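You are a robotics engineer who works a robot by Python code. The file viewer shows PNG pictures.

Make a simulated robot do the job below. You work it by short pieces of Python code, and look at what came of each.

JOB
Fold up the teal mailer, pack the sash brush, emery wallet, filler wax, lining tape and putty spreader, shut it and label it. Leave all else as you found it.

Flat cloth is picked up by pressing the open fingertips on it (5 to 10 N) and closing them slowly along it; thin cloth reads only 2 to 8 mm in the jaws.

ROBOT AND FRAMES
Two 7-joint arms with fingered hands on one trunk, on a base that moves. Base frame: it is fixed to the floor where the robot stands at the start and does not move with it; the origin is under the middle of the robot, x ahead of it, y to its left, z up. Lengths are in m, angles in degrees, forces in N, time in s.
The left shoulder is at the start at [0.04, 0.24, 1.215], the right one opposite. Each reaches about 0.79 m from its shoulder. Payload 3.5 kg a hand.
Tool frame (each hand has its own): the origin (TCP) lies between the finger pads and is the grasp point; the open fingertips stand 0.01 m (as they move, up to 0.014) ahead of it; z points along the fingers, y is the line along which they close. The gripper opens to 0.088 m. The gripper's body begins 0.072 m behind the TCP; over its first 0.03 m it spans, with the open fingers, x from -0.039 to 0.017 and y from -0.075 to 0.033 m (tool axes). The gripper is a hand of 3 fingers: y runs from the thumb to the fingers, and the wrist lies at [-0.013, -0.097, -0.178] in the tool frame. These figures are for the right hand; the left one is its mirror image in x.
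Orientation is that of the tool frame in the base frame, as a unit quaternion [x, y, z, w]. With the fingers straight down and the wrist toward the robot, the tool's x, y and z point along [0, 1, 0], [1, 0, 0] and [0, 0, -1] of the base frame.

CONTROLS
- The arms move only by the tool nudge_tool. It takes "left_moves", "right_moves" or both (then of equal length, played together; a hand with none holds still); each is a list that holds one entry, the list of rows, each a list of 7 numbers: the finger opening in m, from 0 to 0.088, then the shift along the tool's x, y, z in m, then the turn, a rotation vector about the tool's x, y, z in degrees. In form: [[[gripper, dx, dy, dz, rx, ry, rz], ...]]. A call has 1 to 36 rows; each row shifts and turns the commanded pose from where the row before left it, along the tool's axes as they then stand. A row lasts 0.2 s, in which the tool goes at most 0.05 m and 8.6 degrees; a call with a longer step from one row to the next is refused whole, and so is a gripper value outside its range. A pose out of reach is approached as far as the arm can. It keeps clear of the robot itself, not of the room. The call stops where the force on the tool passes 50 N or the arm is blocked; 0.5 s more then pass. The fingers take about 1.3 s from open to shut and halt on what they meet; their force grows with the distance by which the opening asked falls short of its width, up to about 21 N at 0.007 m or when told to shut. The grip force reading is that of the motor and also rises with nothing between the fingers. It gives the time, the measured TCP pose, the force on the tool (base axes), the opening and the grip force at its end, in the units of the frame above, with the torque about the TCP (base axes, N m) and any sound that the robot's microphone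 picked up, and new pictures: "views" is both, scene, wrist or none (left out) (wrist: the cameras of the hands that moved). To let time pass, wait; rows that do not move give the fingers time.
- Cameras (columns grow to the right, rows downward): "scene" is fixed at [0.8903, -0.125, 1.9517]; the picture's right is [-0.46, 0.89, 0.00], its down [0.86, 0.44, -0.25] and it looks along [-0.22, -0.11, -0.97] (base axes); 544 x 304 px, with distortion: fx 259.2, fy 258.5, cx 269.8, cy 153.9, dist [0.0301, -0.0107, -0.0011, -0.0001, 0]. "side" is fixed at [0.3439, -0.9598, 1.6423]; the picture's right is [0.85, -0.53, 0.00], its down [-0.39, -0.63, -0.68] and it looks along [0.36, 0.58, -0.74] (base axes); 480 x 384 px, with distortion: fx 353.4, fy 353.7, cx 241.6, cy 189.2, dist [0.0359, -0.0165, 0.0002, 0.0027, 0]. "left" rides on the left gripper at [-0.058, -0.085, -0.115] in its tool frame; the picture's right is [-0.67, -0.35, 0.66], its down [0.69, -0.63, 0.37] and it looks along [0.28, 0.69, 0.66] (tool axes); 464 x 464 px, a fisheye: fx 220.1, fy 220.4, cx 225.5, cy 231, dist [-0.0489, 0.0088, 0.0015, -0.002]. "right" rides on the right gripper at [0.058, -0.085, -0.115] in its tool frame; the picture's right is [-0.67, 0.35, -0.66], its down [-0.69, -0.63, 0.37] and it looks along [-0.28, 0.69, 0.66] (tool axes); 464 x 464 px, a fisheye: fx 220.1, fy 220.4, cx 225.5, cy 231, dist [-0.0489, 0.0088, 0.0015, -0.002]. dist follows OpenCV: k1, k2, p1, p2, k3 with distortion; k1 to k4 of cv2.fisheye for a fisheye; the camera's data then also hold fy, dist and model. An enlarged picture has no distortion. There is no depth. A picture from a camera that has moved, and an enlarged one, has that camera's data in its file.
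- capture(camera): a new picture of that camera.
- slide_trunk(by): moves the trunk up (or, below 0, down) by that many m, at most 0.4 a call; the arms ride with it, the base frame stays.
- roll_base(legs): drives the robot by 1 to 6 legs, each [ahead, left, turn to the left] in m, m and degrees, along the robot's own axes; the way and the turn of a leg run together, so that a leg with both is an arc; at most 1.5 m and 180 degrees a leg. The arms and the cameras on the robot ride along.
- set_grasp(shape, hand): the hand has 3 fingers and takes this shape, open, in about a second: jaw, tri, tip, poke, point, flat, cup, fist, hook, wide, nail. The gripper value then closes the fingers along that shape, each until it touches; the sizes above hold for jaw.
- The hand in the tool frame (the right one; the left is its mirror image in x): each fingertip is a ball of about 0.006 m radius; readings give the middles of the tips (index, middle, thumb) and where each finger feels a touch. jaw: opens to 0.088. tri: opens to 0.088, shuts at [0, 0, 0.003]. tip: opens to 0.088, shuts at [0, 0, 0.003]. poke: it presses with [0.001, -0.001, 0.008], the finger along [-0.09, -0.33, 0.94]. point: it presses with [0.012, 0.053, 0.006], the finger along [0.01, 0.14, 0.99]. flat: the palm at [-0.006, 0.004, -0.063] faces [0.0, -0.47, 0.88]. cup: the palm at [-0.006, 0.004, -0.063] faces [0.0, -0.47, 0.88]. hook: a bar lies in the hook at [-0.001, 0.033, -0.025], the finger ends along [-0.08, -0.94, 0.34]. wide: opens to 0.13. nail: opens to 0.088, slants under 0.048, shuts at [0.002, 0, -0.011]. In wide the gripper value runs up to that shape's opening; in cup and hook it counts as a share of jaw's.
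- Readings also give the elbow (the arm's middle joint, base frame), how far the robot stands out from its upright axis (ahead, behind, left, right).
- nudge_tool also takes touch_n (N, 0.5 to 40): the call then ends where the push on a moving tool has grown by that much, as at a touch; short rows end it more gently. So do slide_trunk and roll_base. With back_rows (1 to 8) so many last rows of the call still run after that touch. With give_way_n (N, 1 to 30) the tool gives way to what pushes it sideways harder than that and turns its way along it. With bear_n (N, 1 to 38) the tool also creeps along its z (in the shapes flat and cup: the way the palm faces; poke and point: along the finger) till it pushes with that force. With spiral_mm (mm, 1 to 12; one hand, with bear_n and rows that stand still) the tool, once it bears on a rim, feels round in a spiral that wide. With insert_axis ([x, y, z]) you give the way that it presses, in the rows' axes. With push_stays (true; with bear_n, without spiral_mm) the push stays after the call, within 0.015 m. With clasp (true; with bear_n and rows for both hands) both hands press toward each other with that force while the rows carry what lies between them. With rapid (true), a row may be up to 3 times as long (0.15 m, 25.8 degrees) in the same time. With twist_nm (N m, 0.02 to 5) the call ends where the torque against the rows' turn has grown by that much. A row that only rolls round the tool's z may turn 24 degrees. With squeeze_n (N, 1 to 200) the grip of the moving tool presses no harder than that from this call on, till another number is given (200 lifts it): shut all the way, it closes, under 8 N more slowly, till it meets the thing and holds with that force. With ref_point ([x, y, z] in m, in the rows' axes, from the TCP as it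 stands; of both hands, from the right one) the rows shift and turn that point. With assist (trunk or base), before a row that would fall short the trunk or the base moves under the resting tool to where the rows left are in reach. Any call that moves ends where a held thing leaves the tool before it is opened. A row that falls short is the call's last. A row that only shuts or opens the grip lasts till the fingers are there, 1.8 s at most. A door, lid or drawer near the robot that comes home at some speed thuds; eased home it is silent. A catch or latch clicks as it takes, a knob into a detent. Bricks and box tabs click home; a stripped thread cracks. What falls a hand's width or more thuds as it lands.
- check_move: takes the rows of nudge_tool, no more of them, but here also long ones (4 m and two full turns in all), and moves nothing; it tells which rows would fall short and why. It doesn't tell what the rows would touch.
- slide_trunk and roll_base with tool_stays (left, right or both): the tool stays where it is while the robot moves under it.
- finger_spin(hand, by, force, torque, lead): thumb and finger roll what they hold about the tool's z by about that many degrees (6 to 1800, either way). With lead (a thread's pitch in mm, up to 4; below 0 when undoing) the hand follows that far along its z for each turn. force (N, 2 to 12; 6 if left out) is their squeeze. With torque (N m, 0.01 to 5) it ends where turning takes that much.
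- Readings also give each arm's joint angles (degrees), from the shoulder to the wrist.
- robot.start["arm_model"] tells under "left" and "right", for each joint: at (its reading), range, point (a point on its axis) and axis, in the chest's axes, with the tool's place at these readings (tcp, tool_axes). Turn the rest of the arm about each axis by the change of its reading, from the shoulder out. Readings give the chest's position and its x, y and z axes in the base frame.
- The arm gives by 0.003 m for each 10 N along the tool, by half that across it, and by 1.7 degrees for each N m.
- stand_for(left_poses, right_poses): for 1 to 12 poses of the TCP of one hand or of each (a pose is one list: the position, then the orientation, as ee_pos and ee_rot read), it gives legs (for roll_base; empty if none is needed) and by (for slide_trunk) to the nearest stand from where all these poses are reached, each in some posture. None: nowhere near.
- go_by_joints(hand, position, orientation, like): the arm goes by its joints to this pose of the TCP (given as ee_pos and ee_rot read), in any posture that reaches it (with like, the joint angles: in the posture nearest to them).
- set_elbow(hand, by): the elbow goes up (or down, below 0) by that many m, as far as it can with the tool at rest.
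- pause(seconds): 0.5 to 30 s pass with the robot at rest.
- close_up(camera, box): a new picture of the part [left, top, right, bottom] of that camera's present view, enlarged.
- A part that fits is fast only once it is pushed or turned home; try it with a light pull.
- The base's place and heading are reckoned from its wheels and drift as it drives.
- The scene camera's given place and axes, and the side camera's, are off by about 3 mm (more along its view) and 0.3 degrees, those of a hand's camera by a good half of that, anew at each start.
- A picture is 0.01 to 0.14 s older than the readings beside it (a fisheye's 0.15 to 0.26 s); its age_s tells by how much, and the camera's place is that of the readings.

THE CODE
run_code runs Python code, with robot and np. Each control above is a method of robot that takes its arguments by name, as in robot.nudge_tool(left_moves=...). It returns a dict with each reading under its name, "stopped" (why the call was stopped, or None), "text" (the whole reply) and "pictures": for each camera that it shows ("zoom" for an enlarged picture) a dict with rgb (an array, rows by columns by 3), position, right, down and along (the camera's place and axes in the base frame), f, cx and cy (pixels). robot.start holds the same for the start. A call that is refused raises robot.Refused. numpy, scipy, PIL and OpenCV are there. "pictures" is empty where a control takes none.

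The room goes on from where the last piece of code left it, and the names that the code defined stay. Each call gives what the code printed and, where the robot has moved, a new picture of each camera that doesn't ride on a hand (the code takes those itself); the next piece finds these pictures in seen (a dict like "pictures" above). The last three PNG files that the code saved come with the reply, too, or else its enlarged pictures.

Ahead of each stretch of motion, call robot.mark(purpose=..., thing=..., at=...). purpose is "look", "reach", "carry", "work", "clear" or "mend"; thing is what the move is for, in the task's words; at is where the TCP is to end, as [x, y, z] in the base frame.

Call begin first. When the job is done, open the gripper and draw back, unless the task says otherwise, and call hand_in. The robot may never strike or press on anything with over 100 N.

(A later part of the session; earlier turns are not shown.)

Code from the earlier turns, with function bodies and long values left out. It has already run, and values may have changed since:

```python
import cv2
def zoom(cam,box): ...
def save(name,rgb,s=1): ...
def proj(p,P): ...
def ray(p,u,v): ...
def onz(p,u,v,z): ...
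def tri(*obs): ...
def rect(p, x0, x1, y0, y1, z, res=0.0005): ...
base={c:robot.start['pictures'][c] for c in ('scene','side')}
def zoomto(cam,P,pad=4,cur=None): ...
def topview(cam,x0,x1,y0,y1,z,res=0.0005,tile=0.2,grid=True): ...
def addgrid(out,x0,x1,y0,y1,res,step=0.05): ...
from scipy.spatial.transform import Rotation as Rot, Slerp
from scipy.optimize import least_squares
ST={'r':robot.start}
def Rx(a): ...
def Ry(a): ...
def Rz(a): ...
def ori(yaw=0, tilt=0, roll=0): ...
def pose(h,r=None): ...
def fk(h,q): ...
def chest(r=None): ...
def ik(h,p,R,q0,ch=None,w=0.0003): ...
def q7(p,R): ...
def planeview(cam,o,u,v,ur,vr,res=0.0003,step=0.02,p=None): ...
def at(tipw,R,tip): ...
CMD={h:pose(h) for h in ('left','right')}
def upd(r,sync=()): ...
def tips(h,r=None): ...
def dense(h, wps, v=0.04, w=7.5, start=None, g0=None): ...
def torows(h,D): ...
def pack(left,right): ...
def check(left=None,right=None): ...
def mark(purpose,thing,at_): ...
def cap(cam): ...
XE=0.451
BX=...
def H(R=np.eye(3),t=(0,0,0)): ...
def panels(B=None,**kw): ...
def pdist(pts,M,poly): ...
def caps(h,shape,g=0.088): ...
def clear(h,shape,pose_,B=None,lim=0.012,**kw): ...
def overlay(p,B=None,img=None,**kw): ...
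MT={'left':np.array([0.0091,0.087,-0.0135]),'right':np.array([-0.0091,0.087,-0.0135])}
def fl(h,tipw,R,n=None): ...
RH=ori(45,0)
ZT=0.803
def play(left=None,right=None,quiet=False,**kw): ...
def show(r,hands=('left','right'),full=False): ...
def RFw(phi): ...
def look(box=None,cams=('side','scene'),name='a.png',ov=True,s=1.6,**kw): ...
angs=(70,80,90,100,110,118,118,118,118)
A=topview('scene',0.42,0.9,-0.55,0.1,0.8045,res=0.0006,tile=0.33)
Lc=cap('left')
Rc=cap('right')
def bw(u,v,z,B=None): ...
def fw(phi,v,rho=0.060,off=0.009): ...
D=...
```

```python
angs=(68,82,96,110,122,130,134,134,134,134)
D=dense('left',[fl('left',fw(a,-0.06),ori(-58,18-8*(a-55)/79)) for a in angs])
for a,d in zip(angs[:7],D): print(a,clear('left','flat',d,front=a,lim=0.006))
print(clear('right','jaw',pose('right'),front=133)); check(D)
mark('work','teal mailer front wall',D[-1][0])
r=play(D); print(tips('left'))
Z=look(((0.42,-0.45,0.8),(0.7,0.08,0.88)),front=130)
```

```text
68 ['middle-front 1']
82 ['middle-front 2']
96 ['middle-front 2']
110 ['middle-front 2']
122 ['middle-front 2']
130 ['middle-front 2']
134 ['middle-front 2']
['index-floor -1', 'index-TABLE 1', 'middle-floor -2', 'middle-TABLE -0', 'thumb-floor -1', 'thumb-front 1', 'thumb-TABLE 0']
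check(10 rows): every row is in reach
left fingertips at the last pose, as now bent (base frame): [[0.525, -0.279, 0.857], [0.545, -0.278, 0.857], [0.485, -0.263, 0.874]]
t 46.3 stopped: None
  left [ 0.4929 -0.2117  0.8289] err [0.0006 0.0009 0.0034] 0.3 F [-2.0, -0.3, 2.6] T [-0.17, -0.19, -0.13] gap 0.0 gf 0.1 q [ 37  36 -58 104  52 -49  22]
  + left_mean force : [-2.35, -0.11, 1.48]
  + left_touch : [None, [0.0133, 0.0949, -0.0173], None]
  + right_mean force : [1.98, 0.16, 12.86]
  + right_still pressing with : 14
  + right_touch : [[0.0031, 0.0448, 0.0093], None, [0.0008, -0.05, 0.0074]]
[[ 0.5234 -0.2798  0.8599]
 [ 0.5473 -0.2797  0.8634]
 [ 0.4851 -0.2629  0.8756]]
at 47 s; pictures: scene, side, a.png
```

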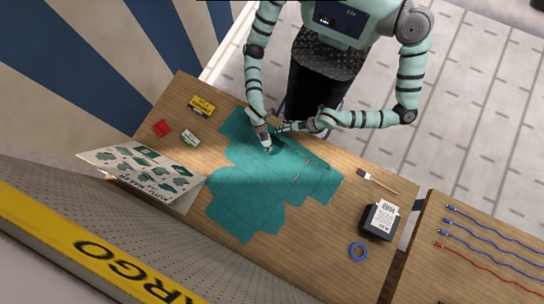

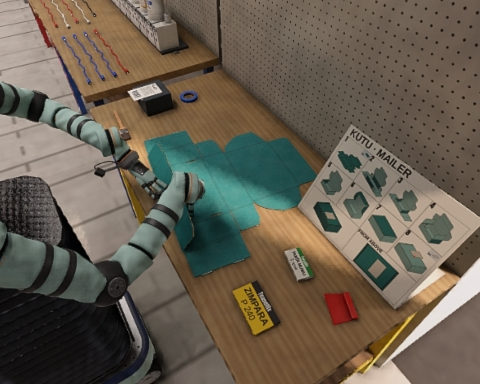

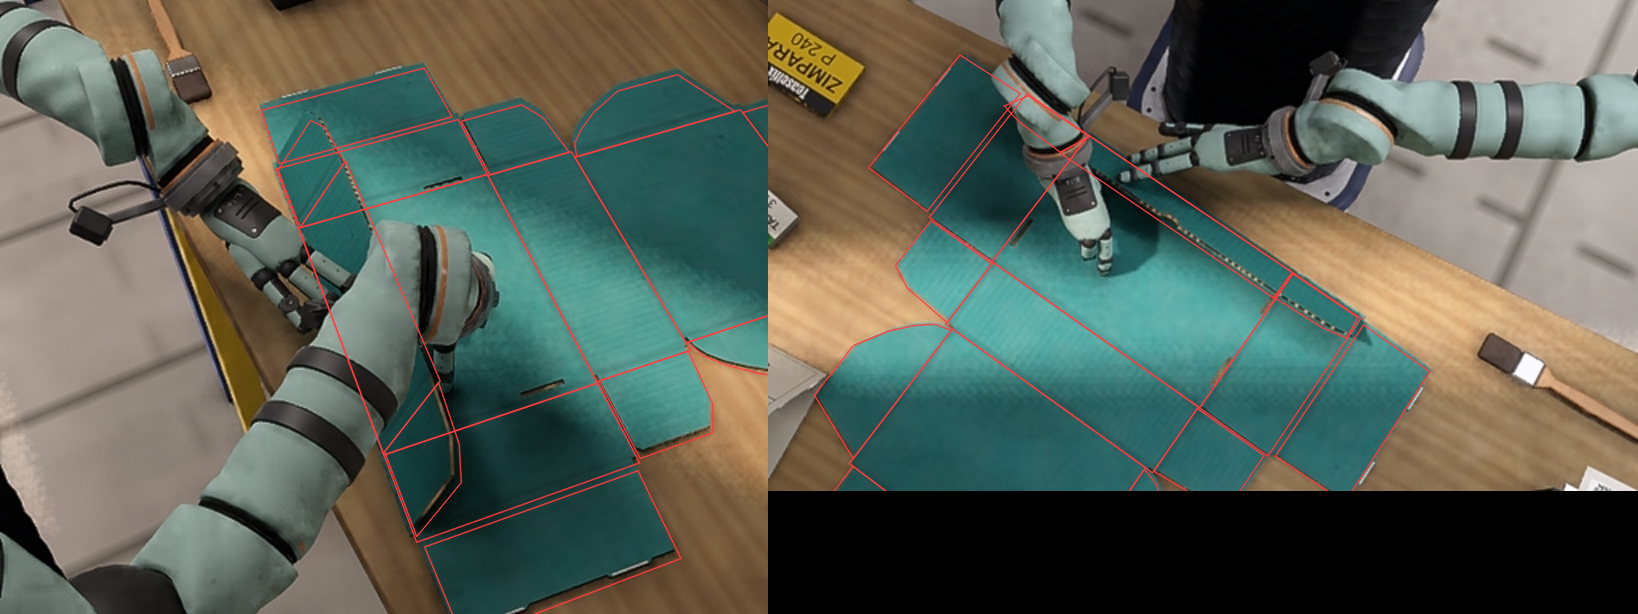

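```python
angs=(139,141,141,141,141,130,115,100,85,72,66)
D=dense('left',[fl('left',fw(a,-0.06 if i<5 else -0.06+0.008*(i-4)),ori(-58,10+min(6,max(0,i-4)))) for i,a in enumerate(angs)])
r=play(D[:5]); print(tips('left'))
Z=look(((0.45,-0.2,0.8),(0.62,0.03,0.88)),front=134,name='b.png')
mark('clear','teal mailer front wall',D[-1][0])
r=play(D[5:]+[D[-1]]*2)
Z=look(((0.45,-0.2,0.8),(0.62,0.03,0.88)),front=82)
```

```text
t 50.2 stopped: None
  left [ 0.4986 -0.2121  0.824 ] err [0.0006 0.0013 0.0031] 0.4 F [-1.1, 0.1, 2.9] T [-0.19, -0.19, -0.1] gap 0.0 gf 0.1 q [ 38  36 -59 102  52 -48  21]
  + left_mean force : [-1.49, 0.68, 2.47]
  + left_touch : [None, [0.0117, 0.0935, -0.0141], None]
  + right_mean force : [1.34, -0.33, 13.2]
  + right_still pressing with : 14
  + right_touch : [[0.0034, 0.0454, 0.0082], None, [0.0019, -0.05, 0.0064]]
[[ 0.5301 -0.2794  0.8546]
 [ 0.5513 -0.2789  0.8551]
 [ 0.4909 -0.2632  0.8708]]
t 52.4 stopped: None
  left [ 0.4336 -0.155   0.8222] err [-0.0003  0.0032  0.0035] 0.3 F [-0.8, 0.3, -0.3] T [0.03, 0.02, 0.04] gap 0.0 gf 0.0 q [ 23  48 -56 117  44 -38  18]
  + left_mean force : [-0.03, -0.02, -0.18]
  + right_mean force : [1.5, -0.8, 13.47]
  + right_still pressing with : 14
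  + right_touch : [[0.0032, 0.0452, 0.0091], None, [0.0008, -0.0504, 0.007]]
at 53 s; pictures: scene, side, b.png, a.png
```

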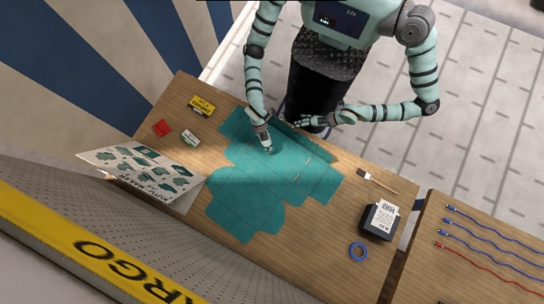

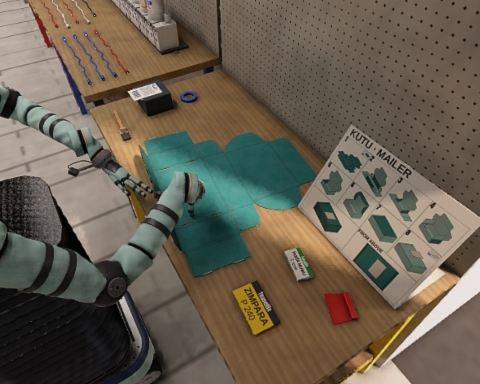

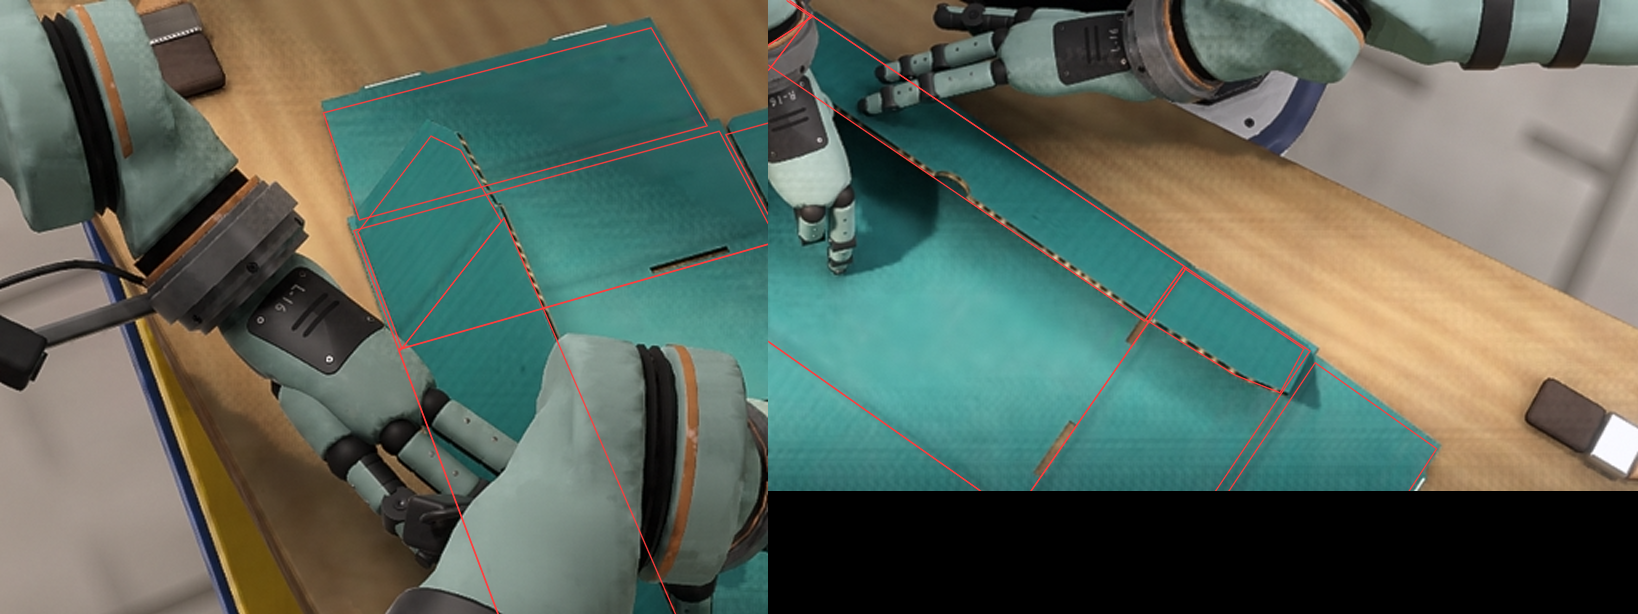

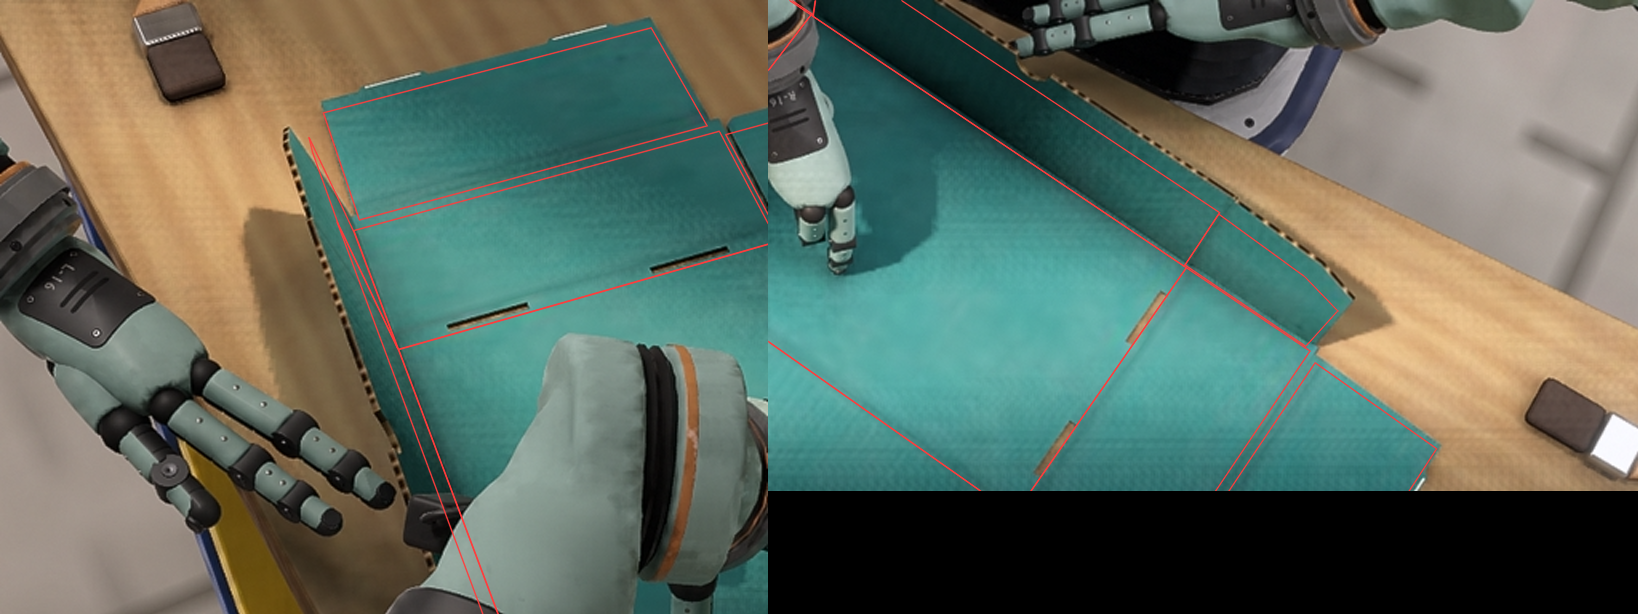

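```python
BX.update(front=74)
def pp(name,a,b,c=0.0,B=None,**kw):
    M=panels(B,**kw)[name][0]; return M[:3,:3]@np.array([a,b,c])+M[:3,3]
def hand(yaw,slope,roll=0,h='left'):
    # flat hand: finger direction yaw, slope below horizontal, roll about the fingers (positive: thumb up)
    R=ori(yaw,40-slope); d=R@np.array([0,0.77,0.64]); d/=np.linalg.norm(d)
    return Rot.from_rotvec(d*np.radians(roll)*(-1 if h=='left' else 1)).as_matrix()@R
B1=dict(BX,x=0.394,y=-0.228,yaw=0,pitch=13)
print('sheet height at r=.15',pp('lid',0.069,0.15,B=B1)[2]-ZT)
for yaw in (-50,-60,-70):
  for slope in (15,25):
    for roll in (0,35,70):
        t=pp('lid',0.064,0.148,B=B1); t[2]=ZT+0.016
        d=fl('left',t,hand(yaw,slope,roll))
        q,e,ea,pts=ik('left',d[0],d[1],[40,20,0,60,60,-60,0])
        print(yaw,slope,roll,clear('left','flat',d,B1,lim=0.009),q.round(0),round(e,3),'thumb z',round((d[0]+d[1]@[-0.04,0.043,-0.037])[2]-ZT,3))
```

```text
sheet height at r=.15 0.06081135052025333
-50 15 0 ['palm-eBL -8', 'flange-iL 7', 'wrist-iL 1', 'cam-iL -3', 'index-eBL 4', 'index-TABLE 7', 'thumb-eBL 0'] [ 32.  12.  11.  52.  88. -67. -65.] 0.0 thumb z 0.019
-50 15 35 ['palm-eBL -4', 'flange-iL 4', 'wrist-iL -2', 'index-eBL 3', 'thumb-eBL -6', 'thumb-wL 4'] [ 33.  11.  13.  49.  94. -77. -31.] 0.0 thumb z 0.048
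-50 15 70 ['palm-eBL 5', 'flange-iL 3', 'wrist-iL -3', 'index-wL 4'] [ 34.  11.  15.  47. 102. -83.   1.] 0.0 thumb z 0.07
-50 25 0 ['palm-eBL -1', 'index-eBL 3', 'index-TABLE 9', 'thumb-eBL -11'] [ 31.  17.   0.  60.  80. -67. -46.] 0.0 thumb z 0.027
-50 25 35 ['palm-eBL 7', 'index-wL 3', 'thumb-eBL 4', 'thumb-wL 2'] [ 32.  15.   4.  58.  87. -77. -14.] 0.0 thumb z 0.055
-50 25 70 ['index-wL -4'] [ 32.  14.   6.  57.  95. -81.  17.] 0.0 thumb z 0.075
-60 15 0 ['palm-eBL 8', 'cam-iL -8', 'index-TABLE 7', 'thumb-eBL 7'] [ 44.  14.  20.  29.  91. -78. -78.] 0.0 thumb z 0.019
-60 15 35 ['thumb-eBL -8'] [ 48.  15.  23.  21.  94. -88. -45.] 0.0 thumb z 0.048
-60 15 70 ['index-wL 5'] [ 52.  16.  34.  11.  92. -95. -15.] 0.0 thumb z 0.07
-60 25 0 ['index-TABLE 9', 'thumb-eBL -6'] [ 40.  16.   7.  44.  86. -78. -60.] 0.0 thumb z 0.027
-60 25 35 ['index-wL 5', 'thumb-eBL 5', 'thumb-wL 6'] [ 42.  16.  10.  41.  91. -88. -26.] 0.0 thumb z 0.055
-60 25 70 ['index-wL -3'] [ 43.  15.  13.  38.  99. -94.   8.] 0.0 thumb z 0.075
-70 15 0 ['cam-iL -1', 'index-TABLE 7'] [ 56.  15.  63.  11.  51. -82. -92.] 0.006 thumb z 0.019
-70 15 35 ['thumb-eBL 0'] [ 54.  20.  -3.  11. 116. -84. -54.] 0.006 thumb z 0.048
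-70 15 70 ['index-wL 6'] [  57.   15.   75.   11.   49. -101.  -17.] 0.007 thumb z 0.07
-70 25 0 ['index-TABLE 9', 'thumb-eBL 6'] [ 59.  16.  48.  11.  55. -83. -83.] 0.002 thumb z 0.027
-70 25 35 ['index-wL 7', 'thumb-eBL 8'] [ 58.  17.  43.  11.  62. -92. -46.] 0.002 thumb z 0.055
-70 25 70 ['index-wL -2'] [  60.   15.   67.   11.   47. -101.  -10.] 0.003 thumb z 0.075
at 53 s; pictures: none, as the robot has not moved
```

```python
def hold(B,u=0.066,v=-0.028,yawrel=20,z=0.008,pitch=0):
    p=bw(u,v,z,B); R=ori(B['yaw']+yawrel,0)
    o=np.array([XE,0,ZT]); Q=Ry(-pitch)
    return (o+Q@(p-o),Q@R,0.088)
B1=dict(BX,x=0.392,y=-0.228,yaw=10)
def lerpB(A,B,s): return {k:A[k]+(B[k]-A[k])*s for k in A}
h0=hold(BX)
DR=dense('right',[(CMD['right'][0]+[0,0,0.02],RH,0.088,2),hold(BX,z=0.022)+(5,),h0+(2,)])
for d in DR[2:]: print([c for c in clear('right','jaw',d) if 'floor' not in c and 'TABLE' not in c])
drag=[hold(lerpB(BX,B1,s)) for s in np.linspace(0.1,1,10)]
see=[hold(B1,pitch=a) for a in (4,9,13)]
check(right=DR+drag+see)
tA=pp('lid',0.064,0.148,B=dict(B1,pitch=13)); tA[2]=ZT+0.014; print(tA)
RA=hand(-50,15,75)
print(clear('left','flat',fl('left',tA,RA),dict(B1,pitch=13)), ik('left',*fl('left',tA,RA)[:2],[40,20,0,60,60,-60,0])[:2])
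for s in (0.02,0.04,0.06):
    print(s,clear('left','flat',fl('left',tA+Rz(10)@[0,s,0],RA),dict(B1,pitch=13)),clear('left','flat',fl('left',tA+Rz(10)@[0,s,0],RA),B1))
```

```text
[]
[]
[]
[]
[]
[]
[]
check(22 rows): every row is in reach
right fingertips at the last pose, as now bent (base frame): [[0.494, -0.224, 0.812], [0.451, -0.252, 0.847], [0.418, -0.263, 0.797]]
[ 0.6734 -0.027   0.817 ]
['index-wL -2', 'middle-TABLE 7'] (array([ 27.2417,  15.7189,  14.5047,  53.3296, 110.3982, -89.1393,   8.3656]), np.float64(2.538955430917618e-07))
0.02 ['index-wL 4', 'middle-TABLE 7'] ['middle-wL 6', 'middle-TABLE 7']
0.04 ['index-wL 10', 'middle-TABLE 7'] ['middle-wL 6', 'middle-TABLE 7']
0.06 ['middle-TABLE 7'] ['middle-TABLE 7']
at 55 s; pictures: scene, side
```

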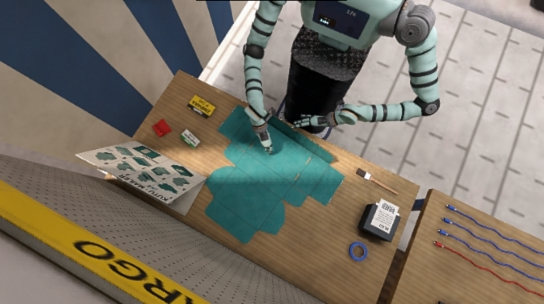

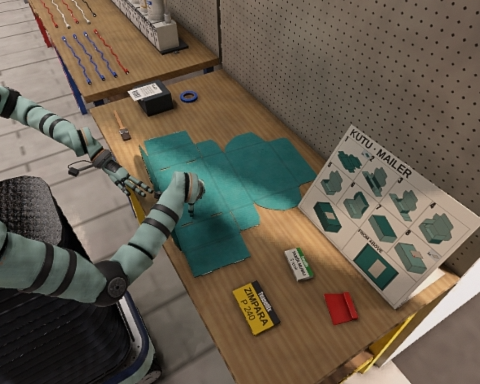

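```python
def resync(h,k=0.0005):
    pm,Rm=pose(h); F=np.array(ST['r'][h+'_wrist_force']); z=CMD[h][1][:,2]
    CMD[h]=(CMD[h][0]+z*((pm-CMD[h][0])@z-k*(F@z)),CMD[h][1])
resync('right'); print(CMD['right'][0])
pr=CMD['right'][0]
DR=dense('right',[([pr[0],pr[1],0.822],RH,0.088,3),hold(BX,z=0.022)+(9,),hold(BX,z=0.016)+(3,)])
DL=dense('left',[fl('left',[0.455,-0.11,0.92],hand(-52,20,15),4),fl('left',[0.56,0.03,0.93],hand(-50,18,50),6),fl('left',[0.66,0.055,0.86],RA,5)],v=0.045)
print(len(DR),len(DL)); print([clear('left','flat',d) for d in DL]); check(DL,DR)
mark('reach','teal mailer back wall and lid',DL[-1][0])
r=play(DL,DR); print(tips('right'),r['right_fingertips'])
```

```text
[ 0.599  -0.29    0.8037]
15 15
[[], [], [], [], [], [], [], [], [], [], [], [], [], [], []]
check(15 rows): every row is in reach
left fingertips at the last pose, as now bent (base frame): [[0.651, 0.055, 0.88], [0.662, 0.059, 0.861], [0.624, 0.073, 0.912]]
right fingertips at the last pose, as now bent (base frame): [[0.619, -0.243, 0.818], [0.577, -0.259, 0.862], [0.533, -0.257, 0.821]]
t 61.1 stopped: None
  left [0.5723 0.0617 0.8666] err [ 0.0005  0.0044 -0.0002] 0.2 F [-0.2, -0.2, -0.8] T [-0.03, 0.0, 0.01] gap 0.0 gf 0.1 q [  67   57 -123   58   28   74   93]
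  right [ 0.579  -0.2516  0.8214] err [-0.0003 -0.0004  0.0009] 0.3 F [0.0, -0.5, 0.3] T [0.01, 0.0, -0.01] gap 0.0796 gf 0.0 q [ 33  12 -38  89  31 -86  63]
[[ 0.625  -0.2423  0.8182]
 [ 0.577  -0.2591  0.8616]
 [ 0.5286 -0.2623  0.821 ]] [[-0.0004, 0.0469, 0.0031], [-0.0068, -0.0036, -0.0402], [-0.0001, -0.0515, 0.0005]]
at 61 s; pictures: scene, side
```

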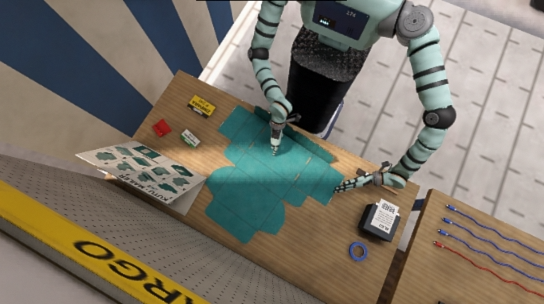

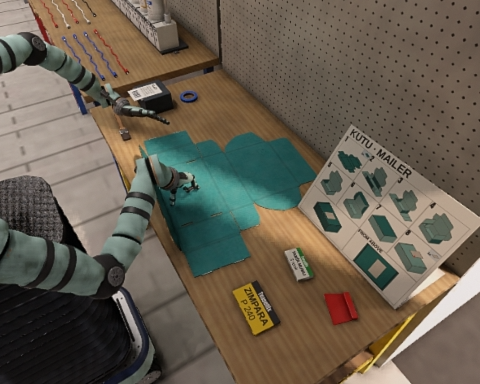

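```python
mark('work','teal mailer',hold(B1)[0])
r=play(right=dense('right',[hold(BX,z=0.009)+(2,)]),quiet=True)
D=[hold(BX,z=0.009)]*3+[hold(lerpB(BX,B1,s),z=0.009) for s in (0.03,0.1,0.19,0.29,0.39,0.49,0.59,0.69,0.79,0.88,0.95,1,1,1)]
r=play(right=D,bear_n=6,push_stays=True); print(tips('right'))
A=topview('scene',0.33,0.9,-0.58,0.12,0.8045,res=0.0006,tile=0.35); save('a.png',A)
```

```text
t 66.0 stopped: None
  right [ 0.4626 -0.2469  0.8093] err [ 0.0007 -0.0028 -0.0042] 0.6 F [3.2, 0.1, 7.1] T [-0.1, 0.17, 0.04] gap 0.0768 gf 0.1 q [ 21  20 -46 110  34 -86  53]
  + left_mean force : [-0.14, 0.28, -0.48]
  + right_mean force : [3.23, -0.16, 6.83]
  + right_still pressing with : 6
  + right_touch : [[-0.0014, 0.0492, 0.0065], None, [0.0017, -0.0481, 0.0084]]
[[ 0.5044 -0.222   0.807 ]
 [ 0.4632 -0.2544  0.8495]
 [ 0.4246 -0.2678  0.8079]]
at 67 s; pictures: scene, side, a.png
```

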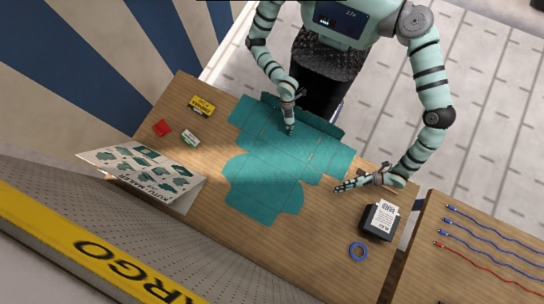

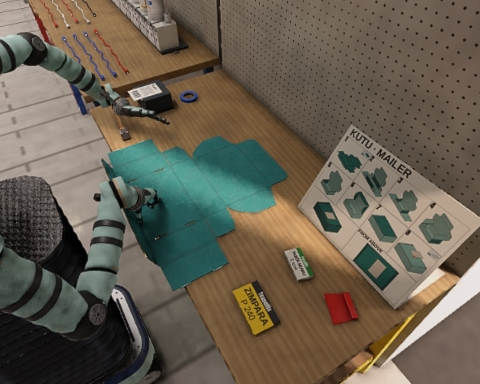

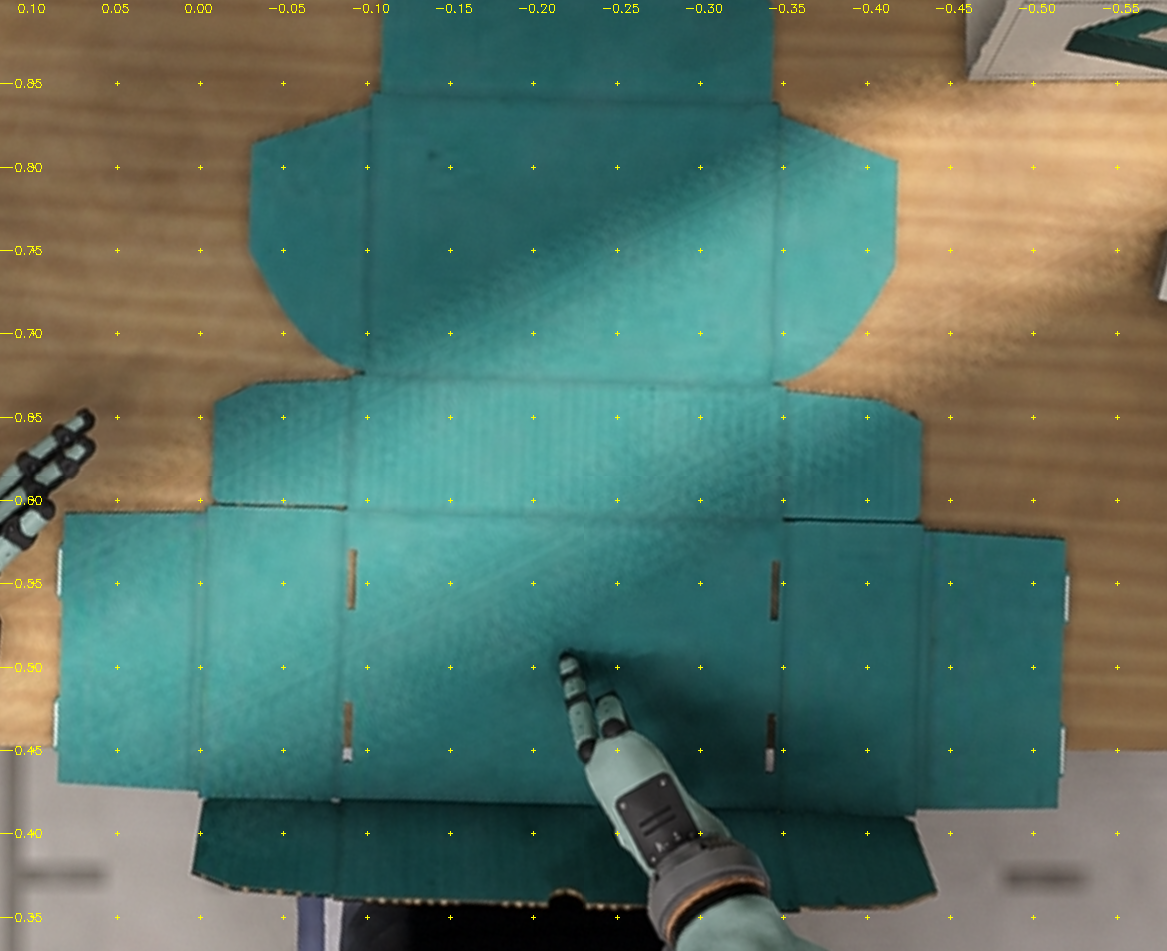

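```python
resync('right'); p,R=CMD['right']; print(p)
D=dense('right',[(p+[-0.030,-0.012,0],R,None,5),(None,None,None,1)])
r=play(right=D,bear_n=4); print(tips('right'))
resync('right'); p,R=CMD['right']
o=np.array([XE+0.001,0,ZT])
D=[(o+Ry(-a)@(p-o),Ry(-a)@R,0.088) for a in (2,5,8,11,14,14,14)]
check(right=D)
r=play(right=D); print(tips('right'))
BX.update(x=0.390,y=-0.224,yaw=-1)
Z=look(((0.36,-0.45,0.8),(0.9,0.1,0.9)),pitch=12)
```

```text
[ 0.4619 -0.2441  0.8057]
t 70.5 stopped: None
  right [ 0.4317 -0.2577  0.8088] err [-0.0002 -0.0016  0.003 ] 0.3 F [-0.1, 0.2, 2.5] T [0.04, 0.02, -0.03] gap 0.0771 gf 0.1 q [ 16  22 -47 116  32 -87  54]
  + right_touch : [[0.0001, 0.0511, 0.0055], None, [0.0017, -0.0493, 0.0079]]
[[ 0.477  -0.2324  0.8072]
 [ 0.4322 -0.2655  0.849 ]
 [ 0.3924 -0.2775  0.8082]]
check(7 rows): every row is in reach
right fingertips at the last pose, as now bent (base frame): [[0.474, -0.232, 0.813], [0.422, -0.265, 0.842], [0.393, -0.277, 0.792]]
t 72.3 stopped: None
  right [ 0.4294 -0.2578  0.804 ] err [-0.002  -0.0017  0.0015] 0.3 F [0.2, 1.4, 4.5] T [0.04, 0.04, -0.06] gap 0.0769 gf 0.0 q [ 11  24 -53 118   8 -73  55]
  + left_mean force : [-0.33, 0.06, -0.02]
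  + right_mean force : [-0.5, 1.06, 4.09]
  + right_touch : [[0.0002, 0.0508, 0.0057], None, [0.0, -0.048, 0.0061]]
[[ 0.4739 -0.2327  0.8133]
 [ 0.4202 -0.2655  0.8431]
 [ 0.3908 -0.2782  0.7924]]
at 73 s; pictures: scene, side, a.png
```

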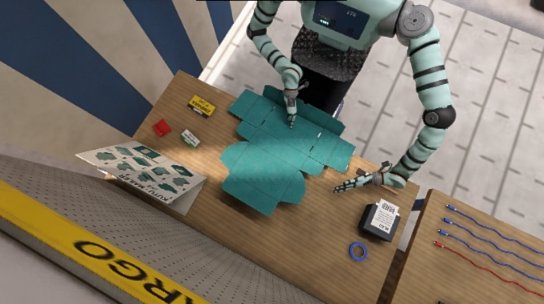

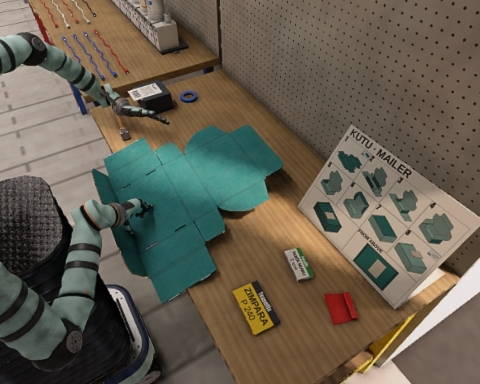

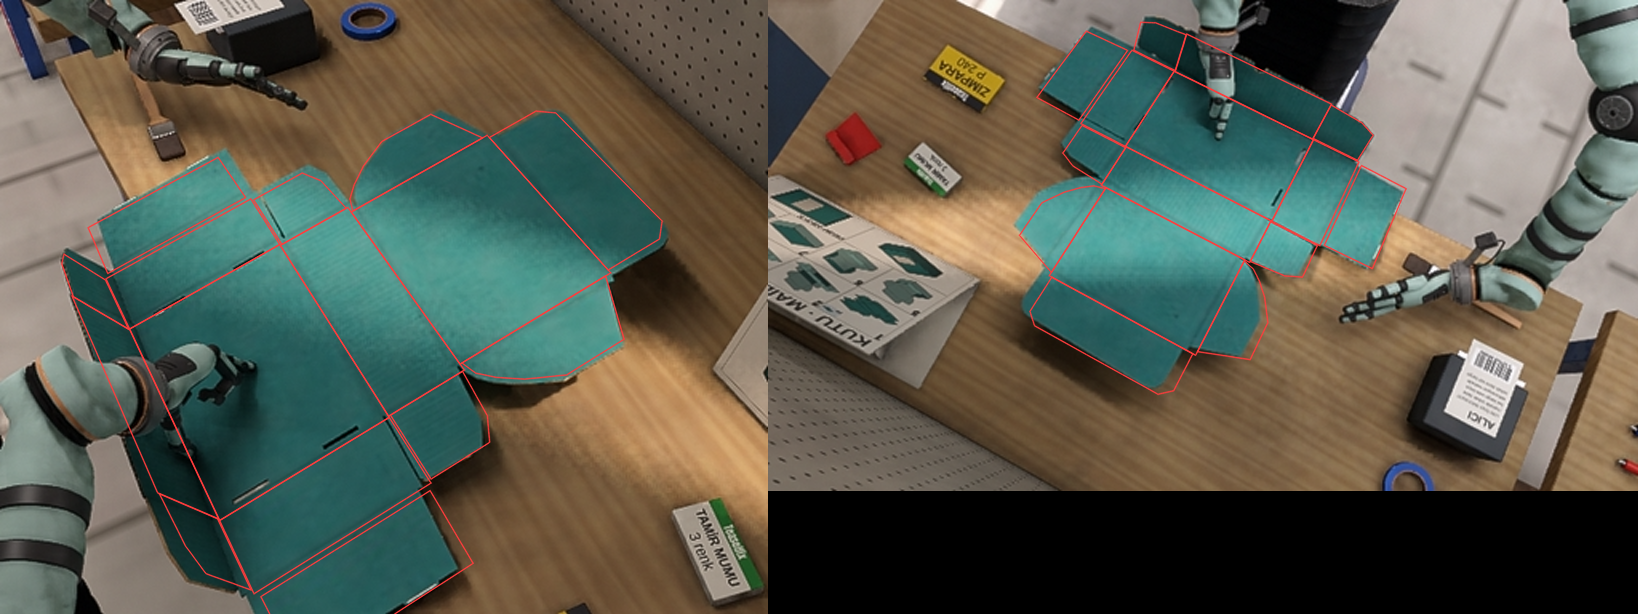

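```python
from scipy.optimize import minimize
ps=np.array([(69,876),(70,605),(1074,884),(1075,615),(371,179),(781,183),(570,1007)],float); pc=np.array([(78,882),(79,612),(1077,885),(1078,617),(377,187),(784,188),(577,1011)],float)
w_=lambda q:np.c_[1.1-0.0006*q[:,1],0.12-0.0006*q[:,0],np.full(len(q),0.805)]
true=w_(pc)+[0.001,-0.0012,-0.0005]
COR={}
def cor(p,c):
    Q=Rot.from_rotvec(c[3:]).as_matrix()
    return dict(p,position=np.asarray(p['position'])+c[:3],right=Q@p['right'],down=Q@p['down'],along=Q@p['along'])
for cam,q in (('side',ps),('scene',pc)):
    p0=robot.start['pictures'][cam]; uv=proj(p0,w_(q))
    s=least_squares(lambda c:np.r_[((proj(cor(p0,c),true)-uv)/0.2).ravel(),c[:3]/0.003,c[3:]/0.005],np.zeros(6)); COR[cam]=s.x; print(cam,s.x,np.abs(s.fun[:14]*0.2).max())
    base[cam]=cor(p0,s.x)
def zoom(cam,box):
    p=robot.close_up(camera=cam,box=[int(b) for b in box])['pictures']['zoom']
    return cor(p,COR[cam]) if cam in COR else p
def label(p):
    hsv=cv2.cvtColor(cv2.GaussianBlur(np.ascontiguousarray(p['rgb']),(3,3),0),cv2.COLOR_RGB2HSV).astype(int); h,s,v=hsv[...,0],hsv[...,1],hsv[...,2]
    teal=(h>74)&(h<100)&(s>105)&(v>12); neg=((h<30)|(h>165))&(v>35)
    return teal.astype(np.float32),(teal|neg).astype(np.float32)
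def render(p,B):
    im=np.zeros(p['rgb'].shape[:2],np.uint8)
    for k,(M,poly) in panels(B).items():
        P=np.c_[np.array(poly),np.zeros(len(poly))]@M[:3,:3].T+M[:3,3]
        cv2.fillPoly(im,[np.round(proj(p,P)*16).astype(np.int32)],255,cv2.LINE_AA,4)
    return im.astype(np.float32)/255
def fit(Z,keys,B=None,steps=None):
    B=dict(B or BX); LB={c:label(p) for c,p in Z.items()}
    sc=np.array([0.003 if k in 'xy' else (1.0 if k in('yaw','pitch') else 4.0) for k in keys]); x0=np.array([B[k] for k in keys],float)
    def cost(t):
        b=dict(B,**dict(zip(keys,x0+t*sc))); return sum(float((np.abs(render(p,b)-LB[c][0])*LB[c][1]).sum()) for c,p in Z.items())+20*float(t@t)
    s=minimize(cost,np.zeros(len(keys)),method='Powell',options=dict(xtol=0.05,ftol=0.002,maxfev=900))
    out={k:round(float(v),4 if k in 'xy' else 1) for k,v in zip(keys,x0+s.x*sc)}; print('fit',out,round(cost(0*x0)),round(s.fun)); return out
def draw(Z,name='a.png',**kw):
    ims=[overlay(p,**kw) for p in Z.values()]; h=max(i.shape[0] for i in ims)
    save(name,np.hstack([np.pad(i,((0,h-i.shape[0]),(0,0),(0,0))) for i in ims]))
Z=look(((0.36,-0.5,0.8),(0.9,0.1,0.9)),ov=False)
BX['pitch']=12
BX.update(fit(Z,['x','y','yaw','pitch','back','front'])); draw(Z)
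```

```text
side [ 0.0022 -0.0003 -0.0002 -0.0037  0.0005  0.0033] 0.1646364213798961
scene [ 0.0002 -0.0004 -0.0004 -0.0007 -0.0007  0.0001] 0.014637453054717753
fit {'x': 0.3877, 'y': -0.2228, 'yaw': -3.0, 'pitch': 13.0, 'back': -0.2, 'front': 72.5} 15202 6283
at 75 s; pictures: a.png
```

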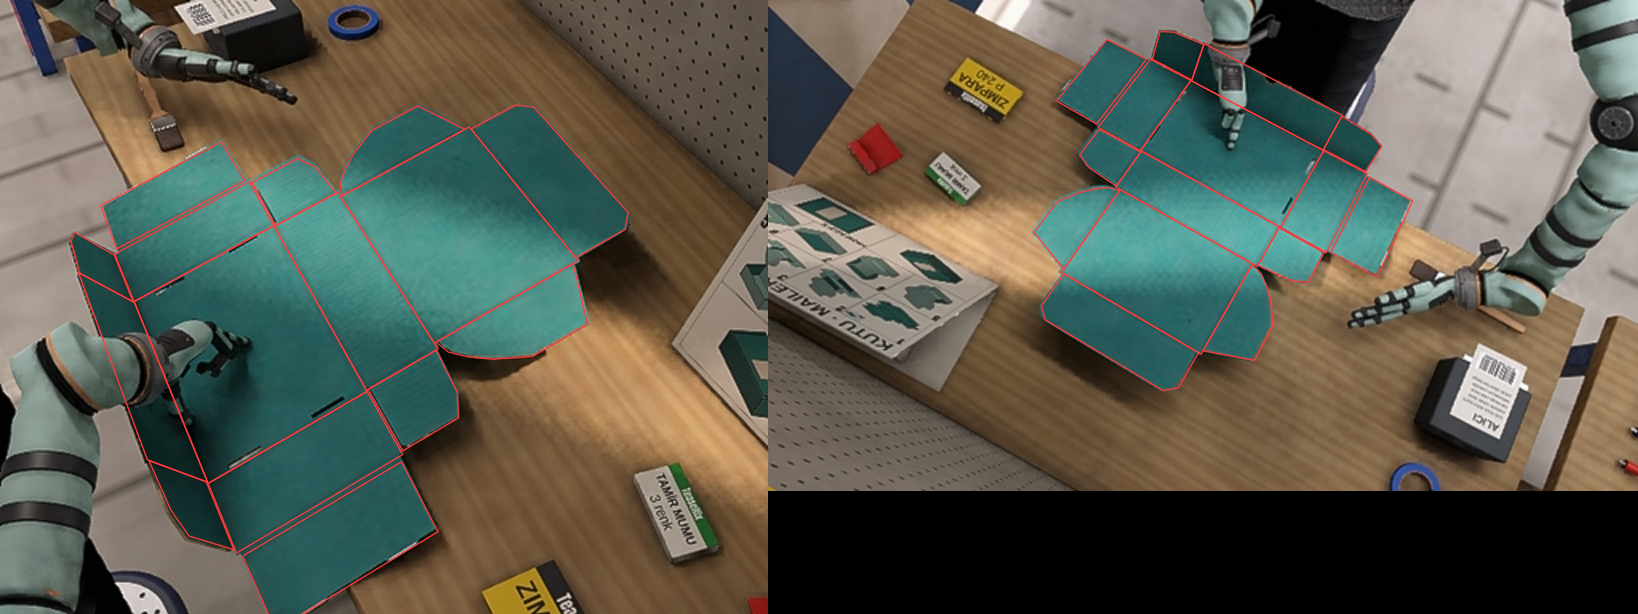

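```python
def sheetpose(r_,v,off,yaw,slope,roll=80,B=None,tip='index',**kw):
    B=dict(B or BX,**kw); M=panels(B)['back'][0]
    R=M[:3,:3]@hand(yaw,slope,roll); t=M[:3,:3]@np.array([r_,v,-off])+M[:3,3]
    T=np.array([-0.0087,0.077,-0.0162]) if tip=='index' else MT['left']
    return (t-R@T,R,0.088)
for yaw in (-52,-58):
  for slope in (12,18):
    d=sheetpose(0.140,0.148,0.022,yaw,slope,78)
    q,e,_,_=ik('left',d[0],d[1],ST['r']['left_joint angles'])
    print(yaw,slope,clear('left','flat',d,lim=0.014),q.round(0),round(e,3),'tip',d[0]+d[1]@MT['left'],'wrist',d[0]+d[1]@[0.013,-0.097,-0.178])
```

```text
-52 12 ['palm-eBL 10', 'palm-TABLE 3', 'flange-iL 3', 'flange-TABLE -10', 'wrist-iL -15', 'wrist-TABLE -13', 'index-wL 7', 'thumb-eBL -5', 'thumb-wL 7'] [ 55.  21. -99.  11.   9.  80.  95.] 0.002 tip [ 0.7198 -0.0916  0.8244] wrist [0.5814 0.112  0.8425]
-52 18 ['palm-eBL 10', 'flange-iL 4', 'flange-TABLE 7', 'wrist-iL -8', 'wrist-TABLE 7', 'index-wL 3', 'middle-TABLE 14', 'thumb-eBL 4', 'thumb-wL 10'] [  62.   29. -119.   29.   30.   71.   94.] 0.0 tip [ 0.7188 -0.0901  0.8237] wrist [0.5785 0.1083 0.8669]
-58 12 ['palm-TABLE 6', 'flange-TABLE -7', 'wrist-iL 6', 'wrist-TABLE -9', 'index-wL 7', 'thumb-eBL 4', 'thumb-wL 7'] [ 56.  23. -94.  11.  -1.  80.  97.] 0.005 tip [ 0.7197 -0.0927  0.8244] wrist [0.6028 0.1235 0.8473]
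-58 18 ['flange-TABLE 11', 'wrist-iL 9', 'wrist-TABLE 11', 'index-wL 3', 'middle-TABLE 14', 'thumb-eBL 10', 'thumb-wL 10'] [  58.   23. -103.   11.    3.   80.  101.] 0.002 tip [ 0.7189 -0.091   0.8237] wrist [0.5995 0.1196 0.8717]
at 75 s; pictures: none, as the robot has not moved
```

```python
for r_,v in ((0.14,0.148),(0.128,0.14)):
 for yaw in (-54,-62):
  for slope in (14,20):
    t=pp('back',r_,v,-0.036)
    d=fl('left',t,hand(yaw,slope,78))
    q,e,_,_=ik('left',d[0],d[1],ST['r']['left_joint angles'])
    print(r_,yaw,slope,clear('left','flat',d,lim=0.012),q.round(0),round(e,3),'tip',t,'wrist',d[0]+d[1]@[0.013,-0.097,-0.178])
```

```text
0.14 -54 14 ['palm-eBL 9', 'flange-iL 8', 'wrist-iL 1', 'index-wL -3'] [  66.   34. -121.   40.   32.   68.  103.] 0.0 tip [ 0.7093 -0.0914  0.8262] wrist [0.5759 0.1084 0.8829]
0.14 -54 20 ['index-wL -6', 'middle-wL 10'] [  71.   37. -124.   48.   33.   60.  107.] 0.0 tip [ 0.7093 -0.0914  0.8262] wrist [0.5801 0.1026 0.9076]
0.14 -62 14 ['index-wL -2'] [  59.   24. -105.   11.    0.   86.  111.] 0.001 tip [ 0.7093 -0.0914  0.8262] wrist [0.605  0.1251 0.8829]
0.14 -62 20 ['index-wL -5', 'middle-wL 11'] [  67.   28. -128.   25.   21.   80.  111.] 0.0 tip [ 0.7093 -0.0914  0.8262] wrist [0.6084 0.1187 0.9076]
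0.128 -54 14 ['palm-eBL -5', 'flange-iL -2', 'wrist-iL -7', 'index-eBL 9', 'index-wL -2', 'middle-eBL 11'] [  66.   36. -120.   46.   34.   65.  100.] 0.0 tip [ 0.6972 -0.0987  0.8235] wrist [0.5638 0.1011 0.8801]
0.128 -54 20 ['palm-eBL -1', 'index-wL -6', 'middle-eBL 12', 'middle-wL 11'] [  71.   38. -123.   53.   35.   57.  105.] 0.0 tip [ 0.6972 -0.0987  0.8235] wrist [0.568  0.0952 0.9049]
0.128 -62 14 ['palm-eBL 9', 'wrist-iL 6', 'index-wL -1'] [  63.   26. -126.   20.   22.   85.  105.] 0.0 tip [ 0.6972 -0.0987  0.8235] wrist [0.5929 0.1177 0.8801]
0.128 -62 20 ['palm-eBL 11', 'index-wL -5', 'middle-wL 12'] [  69.   32. -127.   36.   24.   73.  108.] 0.0 tip [ 0.6972 -0.0987  0.8235] wrist [0.5963 0.1113 0.9049]
at 75 s; pictures: none, as the robot has not moved
```

```python
RA=hand(-58,15,78); tA=pp('back',0.14,0.148,-0.036); tA[2]=0.817
Din=dense('left',[fl('left',tA+[-0.022,0.075,0.012],RA,3),fl('left',tA+[-0.008,0.035,0.001],RA,2),fl('left',tA,RA,3),fl('left',tA+[0,0,0.014],hand(-58,12,78),3)],v=0.03)
for d in Din: print(clear('left','flat',d,lim=0.008))
Bf=dict(BX,pitch=0)
ST1=[(15,0.14,0.143,0.026,-58,22),(25,0.138,0.138,0.015,-60,10),(37,0.135,0.132,0.009,-64,0),(50,0.13,0.126,0.008,-69,-6),(65,0.125,0.12,0.008,-75,-9),(80,0.12,0.116,0.008,-80,-10),(95,0.115,0.114,0.008,-85,-10)]
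S1=[sheetpose(r_,v,off,yw,sl,78,Bf,back=th) for th,r_,v,off,yw,sl in ST1]
q=ST['r']['left_joint angles']
for s,d in zip(ST1,S1):
    q,e,_,pts=ik('left',d[0],d[1],q); print(s[0],clear('left','flat',d,Bf,back=s[0],lim=0.008),q.round(0),round(e,3),'elbow',pts[3].round(2),'wrist',pts[5].round(2))
check(Din+dense('left',S1,start=Din[-1][:2]));
```

```text
[]
[]
[]
[]
[]
['middle-TABLE 8']
['wrist-iL 6', 'middle-TABLE 7']
['wrist-iL 5', 'index-wL 5', 'middle-TABLE 7']
['wrist-iL 5', 'index-wL 2']
['wrist-iL 6', 'index-wL -2']
['wrist-iL 7', 'index-wL -6']
15 ['palm-TABLE 2', 'flange-TABLE -8', 'wrist-TABLE -7', 'index-wL 3', 'index-TABLE 5', 'middle-TABLE -6', 'thumb-wL 8'] [ 56.  22. -97.  11.  -2.  74. 102.] 0.003 elbow [0.36 0.06 1.04] wrist [0.59 0.11 0.87]
25 ['palm-TABLE -5', 'flange-TABLE -22', 'wrist-iL 7', 'wrist-TABLE -27', 'index-wL 0', 'thumb-eBL 3'] [ 54.  22. -89.  11.  -2.  80.  82.] 0.008 elbow [0.36 0.06 1.03] wrist [0.58 0.11 0.85]
37 ['palm-TABLE -3', 'flange-TABLE -26', 'wrist-TABLE -39', 'index-lid 6', 'index-wL 1', 'thumb-eBL 1'] [ 54.  22. -87.  11.  -4.  88.  64.] 0.014 elbow [0.36 0.06 1.03] wrist [0.58 0.11 0.85]
50 ['flange-TABLE -14', 'wrist-TABLE -30', 'cam-iL 6', 'cam-TABLE 6', 'index-lid 1', 'index-wL 0', 'thumb-eBL 3'] [ 56.  22. -86.  11. -12.  95.  48.] 0.017 elbow [0.36 0.06 1.04] wrist [0.59 0.11 0.87]
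65 ['wrist-TABLE 3', 'index-lid 0', 'index-wL 0', 'thumb-eBL 8', 'thumb-wL 6'] [ 59.  23. -86.  11. -22. 102.  31.] 0.015 elbow [0.37 0.06 1.05] wrist [0.61 0.11 0.9 ]
80 ['index-lid 0', 'index-wL 1', 'thumb-wL 5'] [ 61.  23. -87.  11. -31. 110.  15.] 0.01 elbow [0.38 0.06 1.06] wrist [0.62 0.11 0.92]
95 ['index-lid 0', 'index-wL 1', 'thumb-wL 5'] [ 62.  24. -89.  11. -37. 116.  -1.] 0.002 elbow [0.38 0.06 1.07] wrist [0.63 0.11 0.93]
check(31 rows): left hand would fall short: row 12, 13, 14, 15, 16, 17, 18, 19, 20, 21, 22, 23, 24, 25 (row 12: the arm is stretched; short by 0.011 m and 3.0 degrees; the last pose is in reach with the trunk moved by -0.1 m; with assist the robot looks for a place from which the rows are in reach)
left fingertips at the last pose, as now bent (base frame): [[0.564, -0.116, 0.922], [0.577, -0.128, 0.934], [0.55, -0.075, 0.909]]
at 77 s; pictures: scene, side
```

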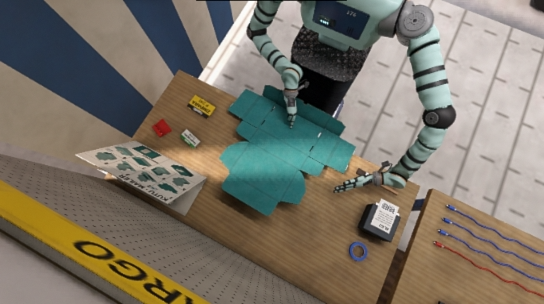

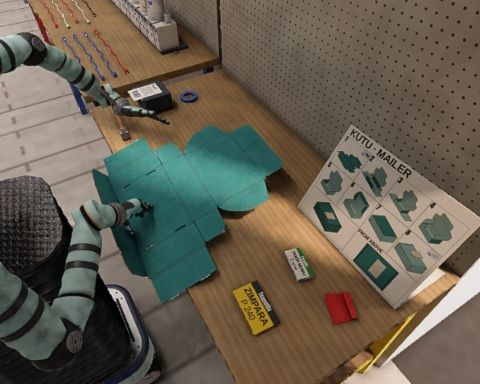

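```python
mark('reach','teal mailer back wall and lid',Din[-1][0])
r=play(Din[:-1]+[Din[-2]]*2)
Z=look(((0.5,-0.2,0.8),(0.82,0.15,0.92)))
IT={'left':np.array([-0.0087,0.077,-0.0162]),'right':np.array([0.0087,0.077,-0.0162])}
def gap(h,shape,d,names,parts,B):
    PP=panels(B); C=caps(h,shape,d[2]); best=1
    for n in parts:
        P,Rr=C[n]; Pw=P@d[1].T+d[0]
        for k in names: best=min(best,(pdist(Pw,*PP[k])-Rr-0.001).min())
    return best
def touchpose(r_,v,R,B,names=('lid','wL','back'),h='left',frame='back',press=0.0):
    for off in np.arange(0.06,0.0,-0.001):
        t=pp(frame,r_,v,-off,B=B); d=(t-R@IT[h],R,0.088)
        if gap(h,'flat',d,names,('index','middle'),B)<=0: break
    t=pp(frame,r_,v,-off+press,B=B); return (t-R@IT[h],R,0.088)
SW=[(14,0.135,0.15,(-58,13,78)),(30,0.135,0.143,(-66,11,58)),(50,0.13,0.135,(-76,10,35)),(70,0.122,0.125,(-88,10,12)),(90,0.105,0.117,(-100,12,-8)),(110,0.085,0.113,(-102,16,-22)),(135,0.072,0.112,(-100,22,-35))]
c1,C1_=chest()
for dz in (-0.1,):
  q=ST['r']['left_joint angles']
  for th,r_,v,o_ in SW:
    B=dict(Bf,back=th); d=touchpose(r_,v,hand(*o_),B)
    q,e,_,pts=ik('left',d[0],d[1],q,(c1+[0,0,dz],C1_)); print(th,clear('left','flat',d,B,lim=0.008),q.round(0),round(e,3),'elbow',pts[3].round(2),'wrist',pts[5].round(2))
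```

```text
t 80.1 stopped: None
  left [ 0.6228 -0.0768  0.837 ] err [0.0005 0.0007 0.0025] 0.2 F [-0.8, -0.1, 0.0] T [0.02, 0.04, 0.02] gap 0.0 gf 0.0 q [  63   30 -120   27   22   79  105]
  + left_mean force : [-0.21, 0.39, -0.19]
  + left_touch : [[-0.0143, 0.0553, -0.0379], None, None]
  + right_mean force : [-1.47, 1.27, 4.04]
  + right_touch : [[-0.0009, 0.0505, 0.0057], None, [0.0001, -0.0479, 0.0064]]
14 ['palm-TABLE 3', 'flange-TABLE -6', 'wrist-iL 8', 'wrist-TABLE -7', 'index-wL -0', 'middle-TABLE -6'] [  74.   43. -120.   53.   27.   67.  106.] 0.0 elbow [0.39 0.15 1.05] wrist [0.59 0.12 0.85]
30 ['index-wL -1'] [  77.   42. -120.   47.   16.   75.   91.] 0.0 elbow [0.4  0.14 1.06] wrist [0.62 0.13 0.89]
50 ['index-wL -0'] [  81.   45. -119.   48.    5.   79.   71.] 0.0 elbow [0.4  0.14 1.09] wrist [0.64 0.13 0.93]
70 ['palm-wL 7', 'index-lid 8', 'index-wL -1'] [  85.   48. -116.   55.   -5.   80.   50.] 0.0 elbow [0.4  0.15 1.11] wrist [0.64 0.12 0.96]
90 ['index-lid -1', 'index-wL -0'] [  85.   50. -113.   60.  -13.   81.   30.] 0.0 elbow [0.39 0.16 1.12] wrist [0.63 0.11 0.97]
110 ['index-back 0', 'index-lid -1', 'index-eBL 7', 'index-wL 1', 'thumb-eBL 5'] [  85.   55. -110.   72.  -15.   69.   21.] 0.0 elbow [0.38 0.18 1.13] wrist [0.6  0.1  0.97]
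135 ['index-back -1', 'index-lid 4', 'index-eBL 5', 'index-wL 6', 'thumb-eBL -5'] [  84.   61. -108.   84.  -15.   52.   16.] 0.0 elbow [0.36 0.2  1.14] wrist [0.57 0.09 0.97]
at 81 s; pictures: scene, side, a.png
```

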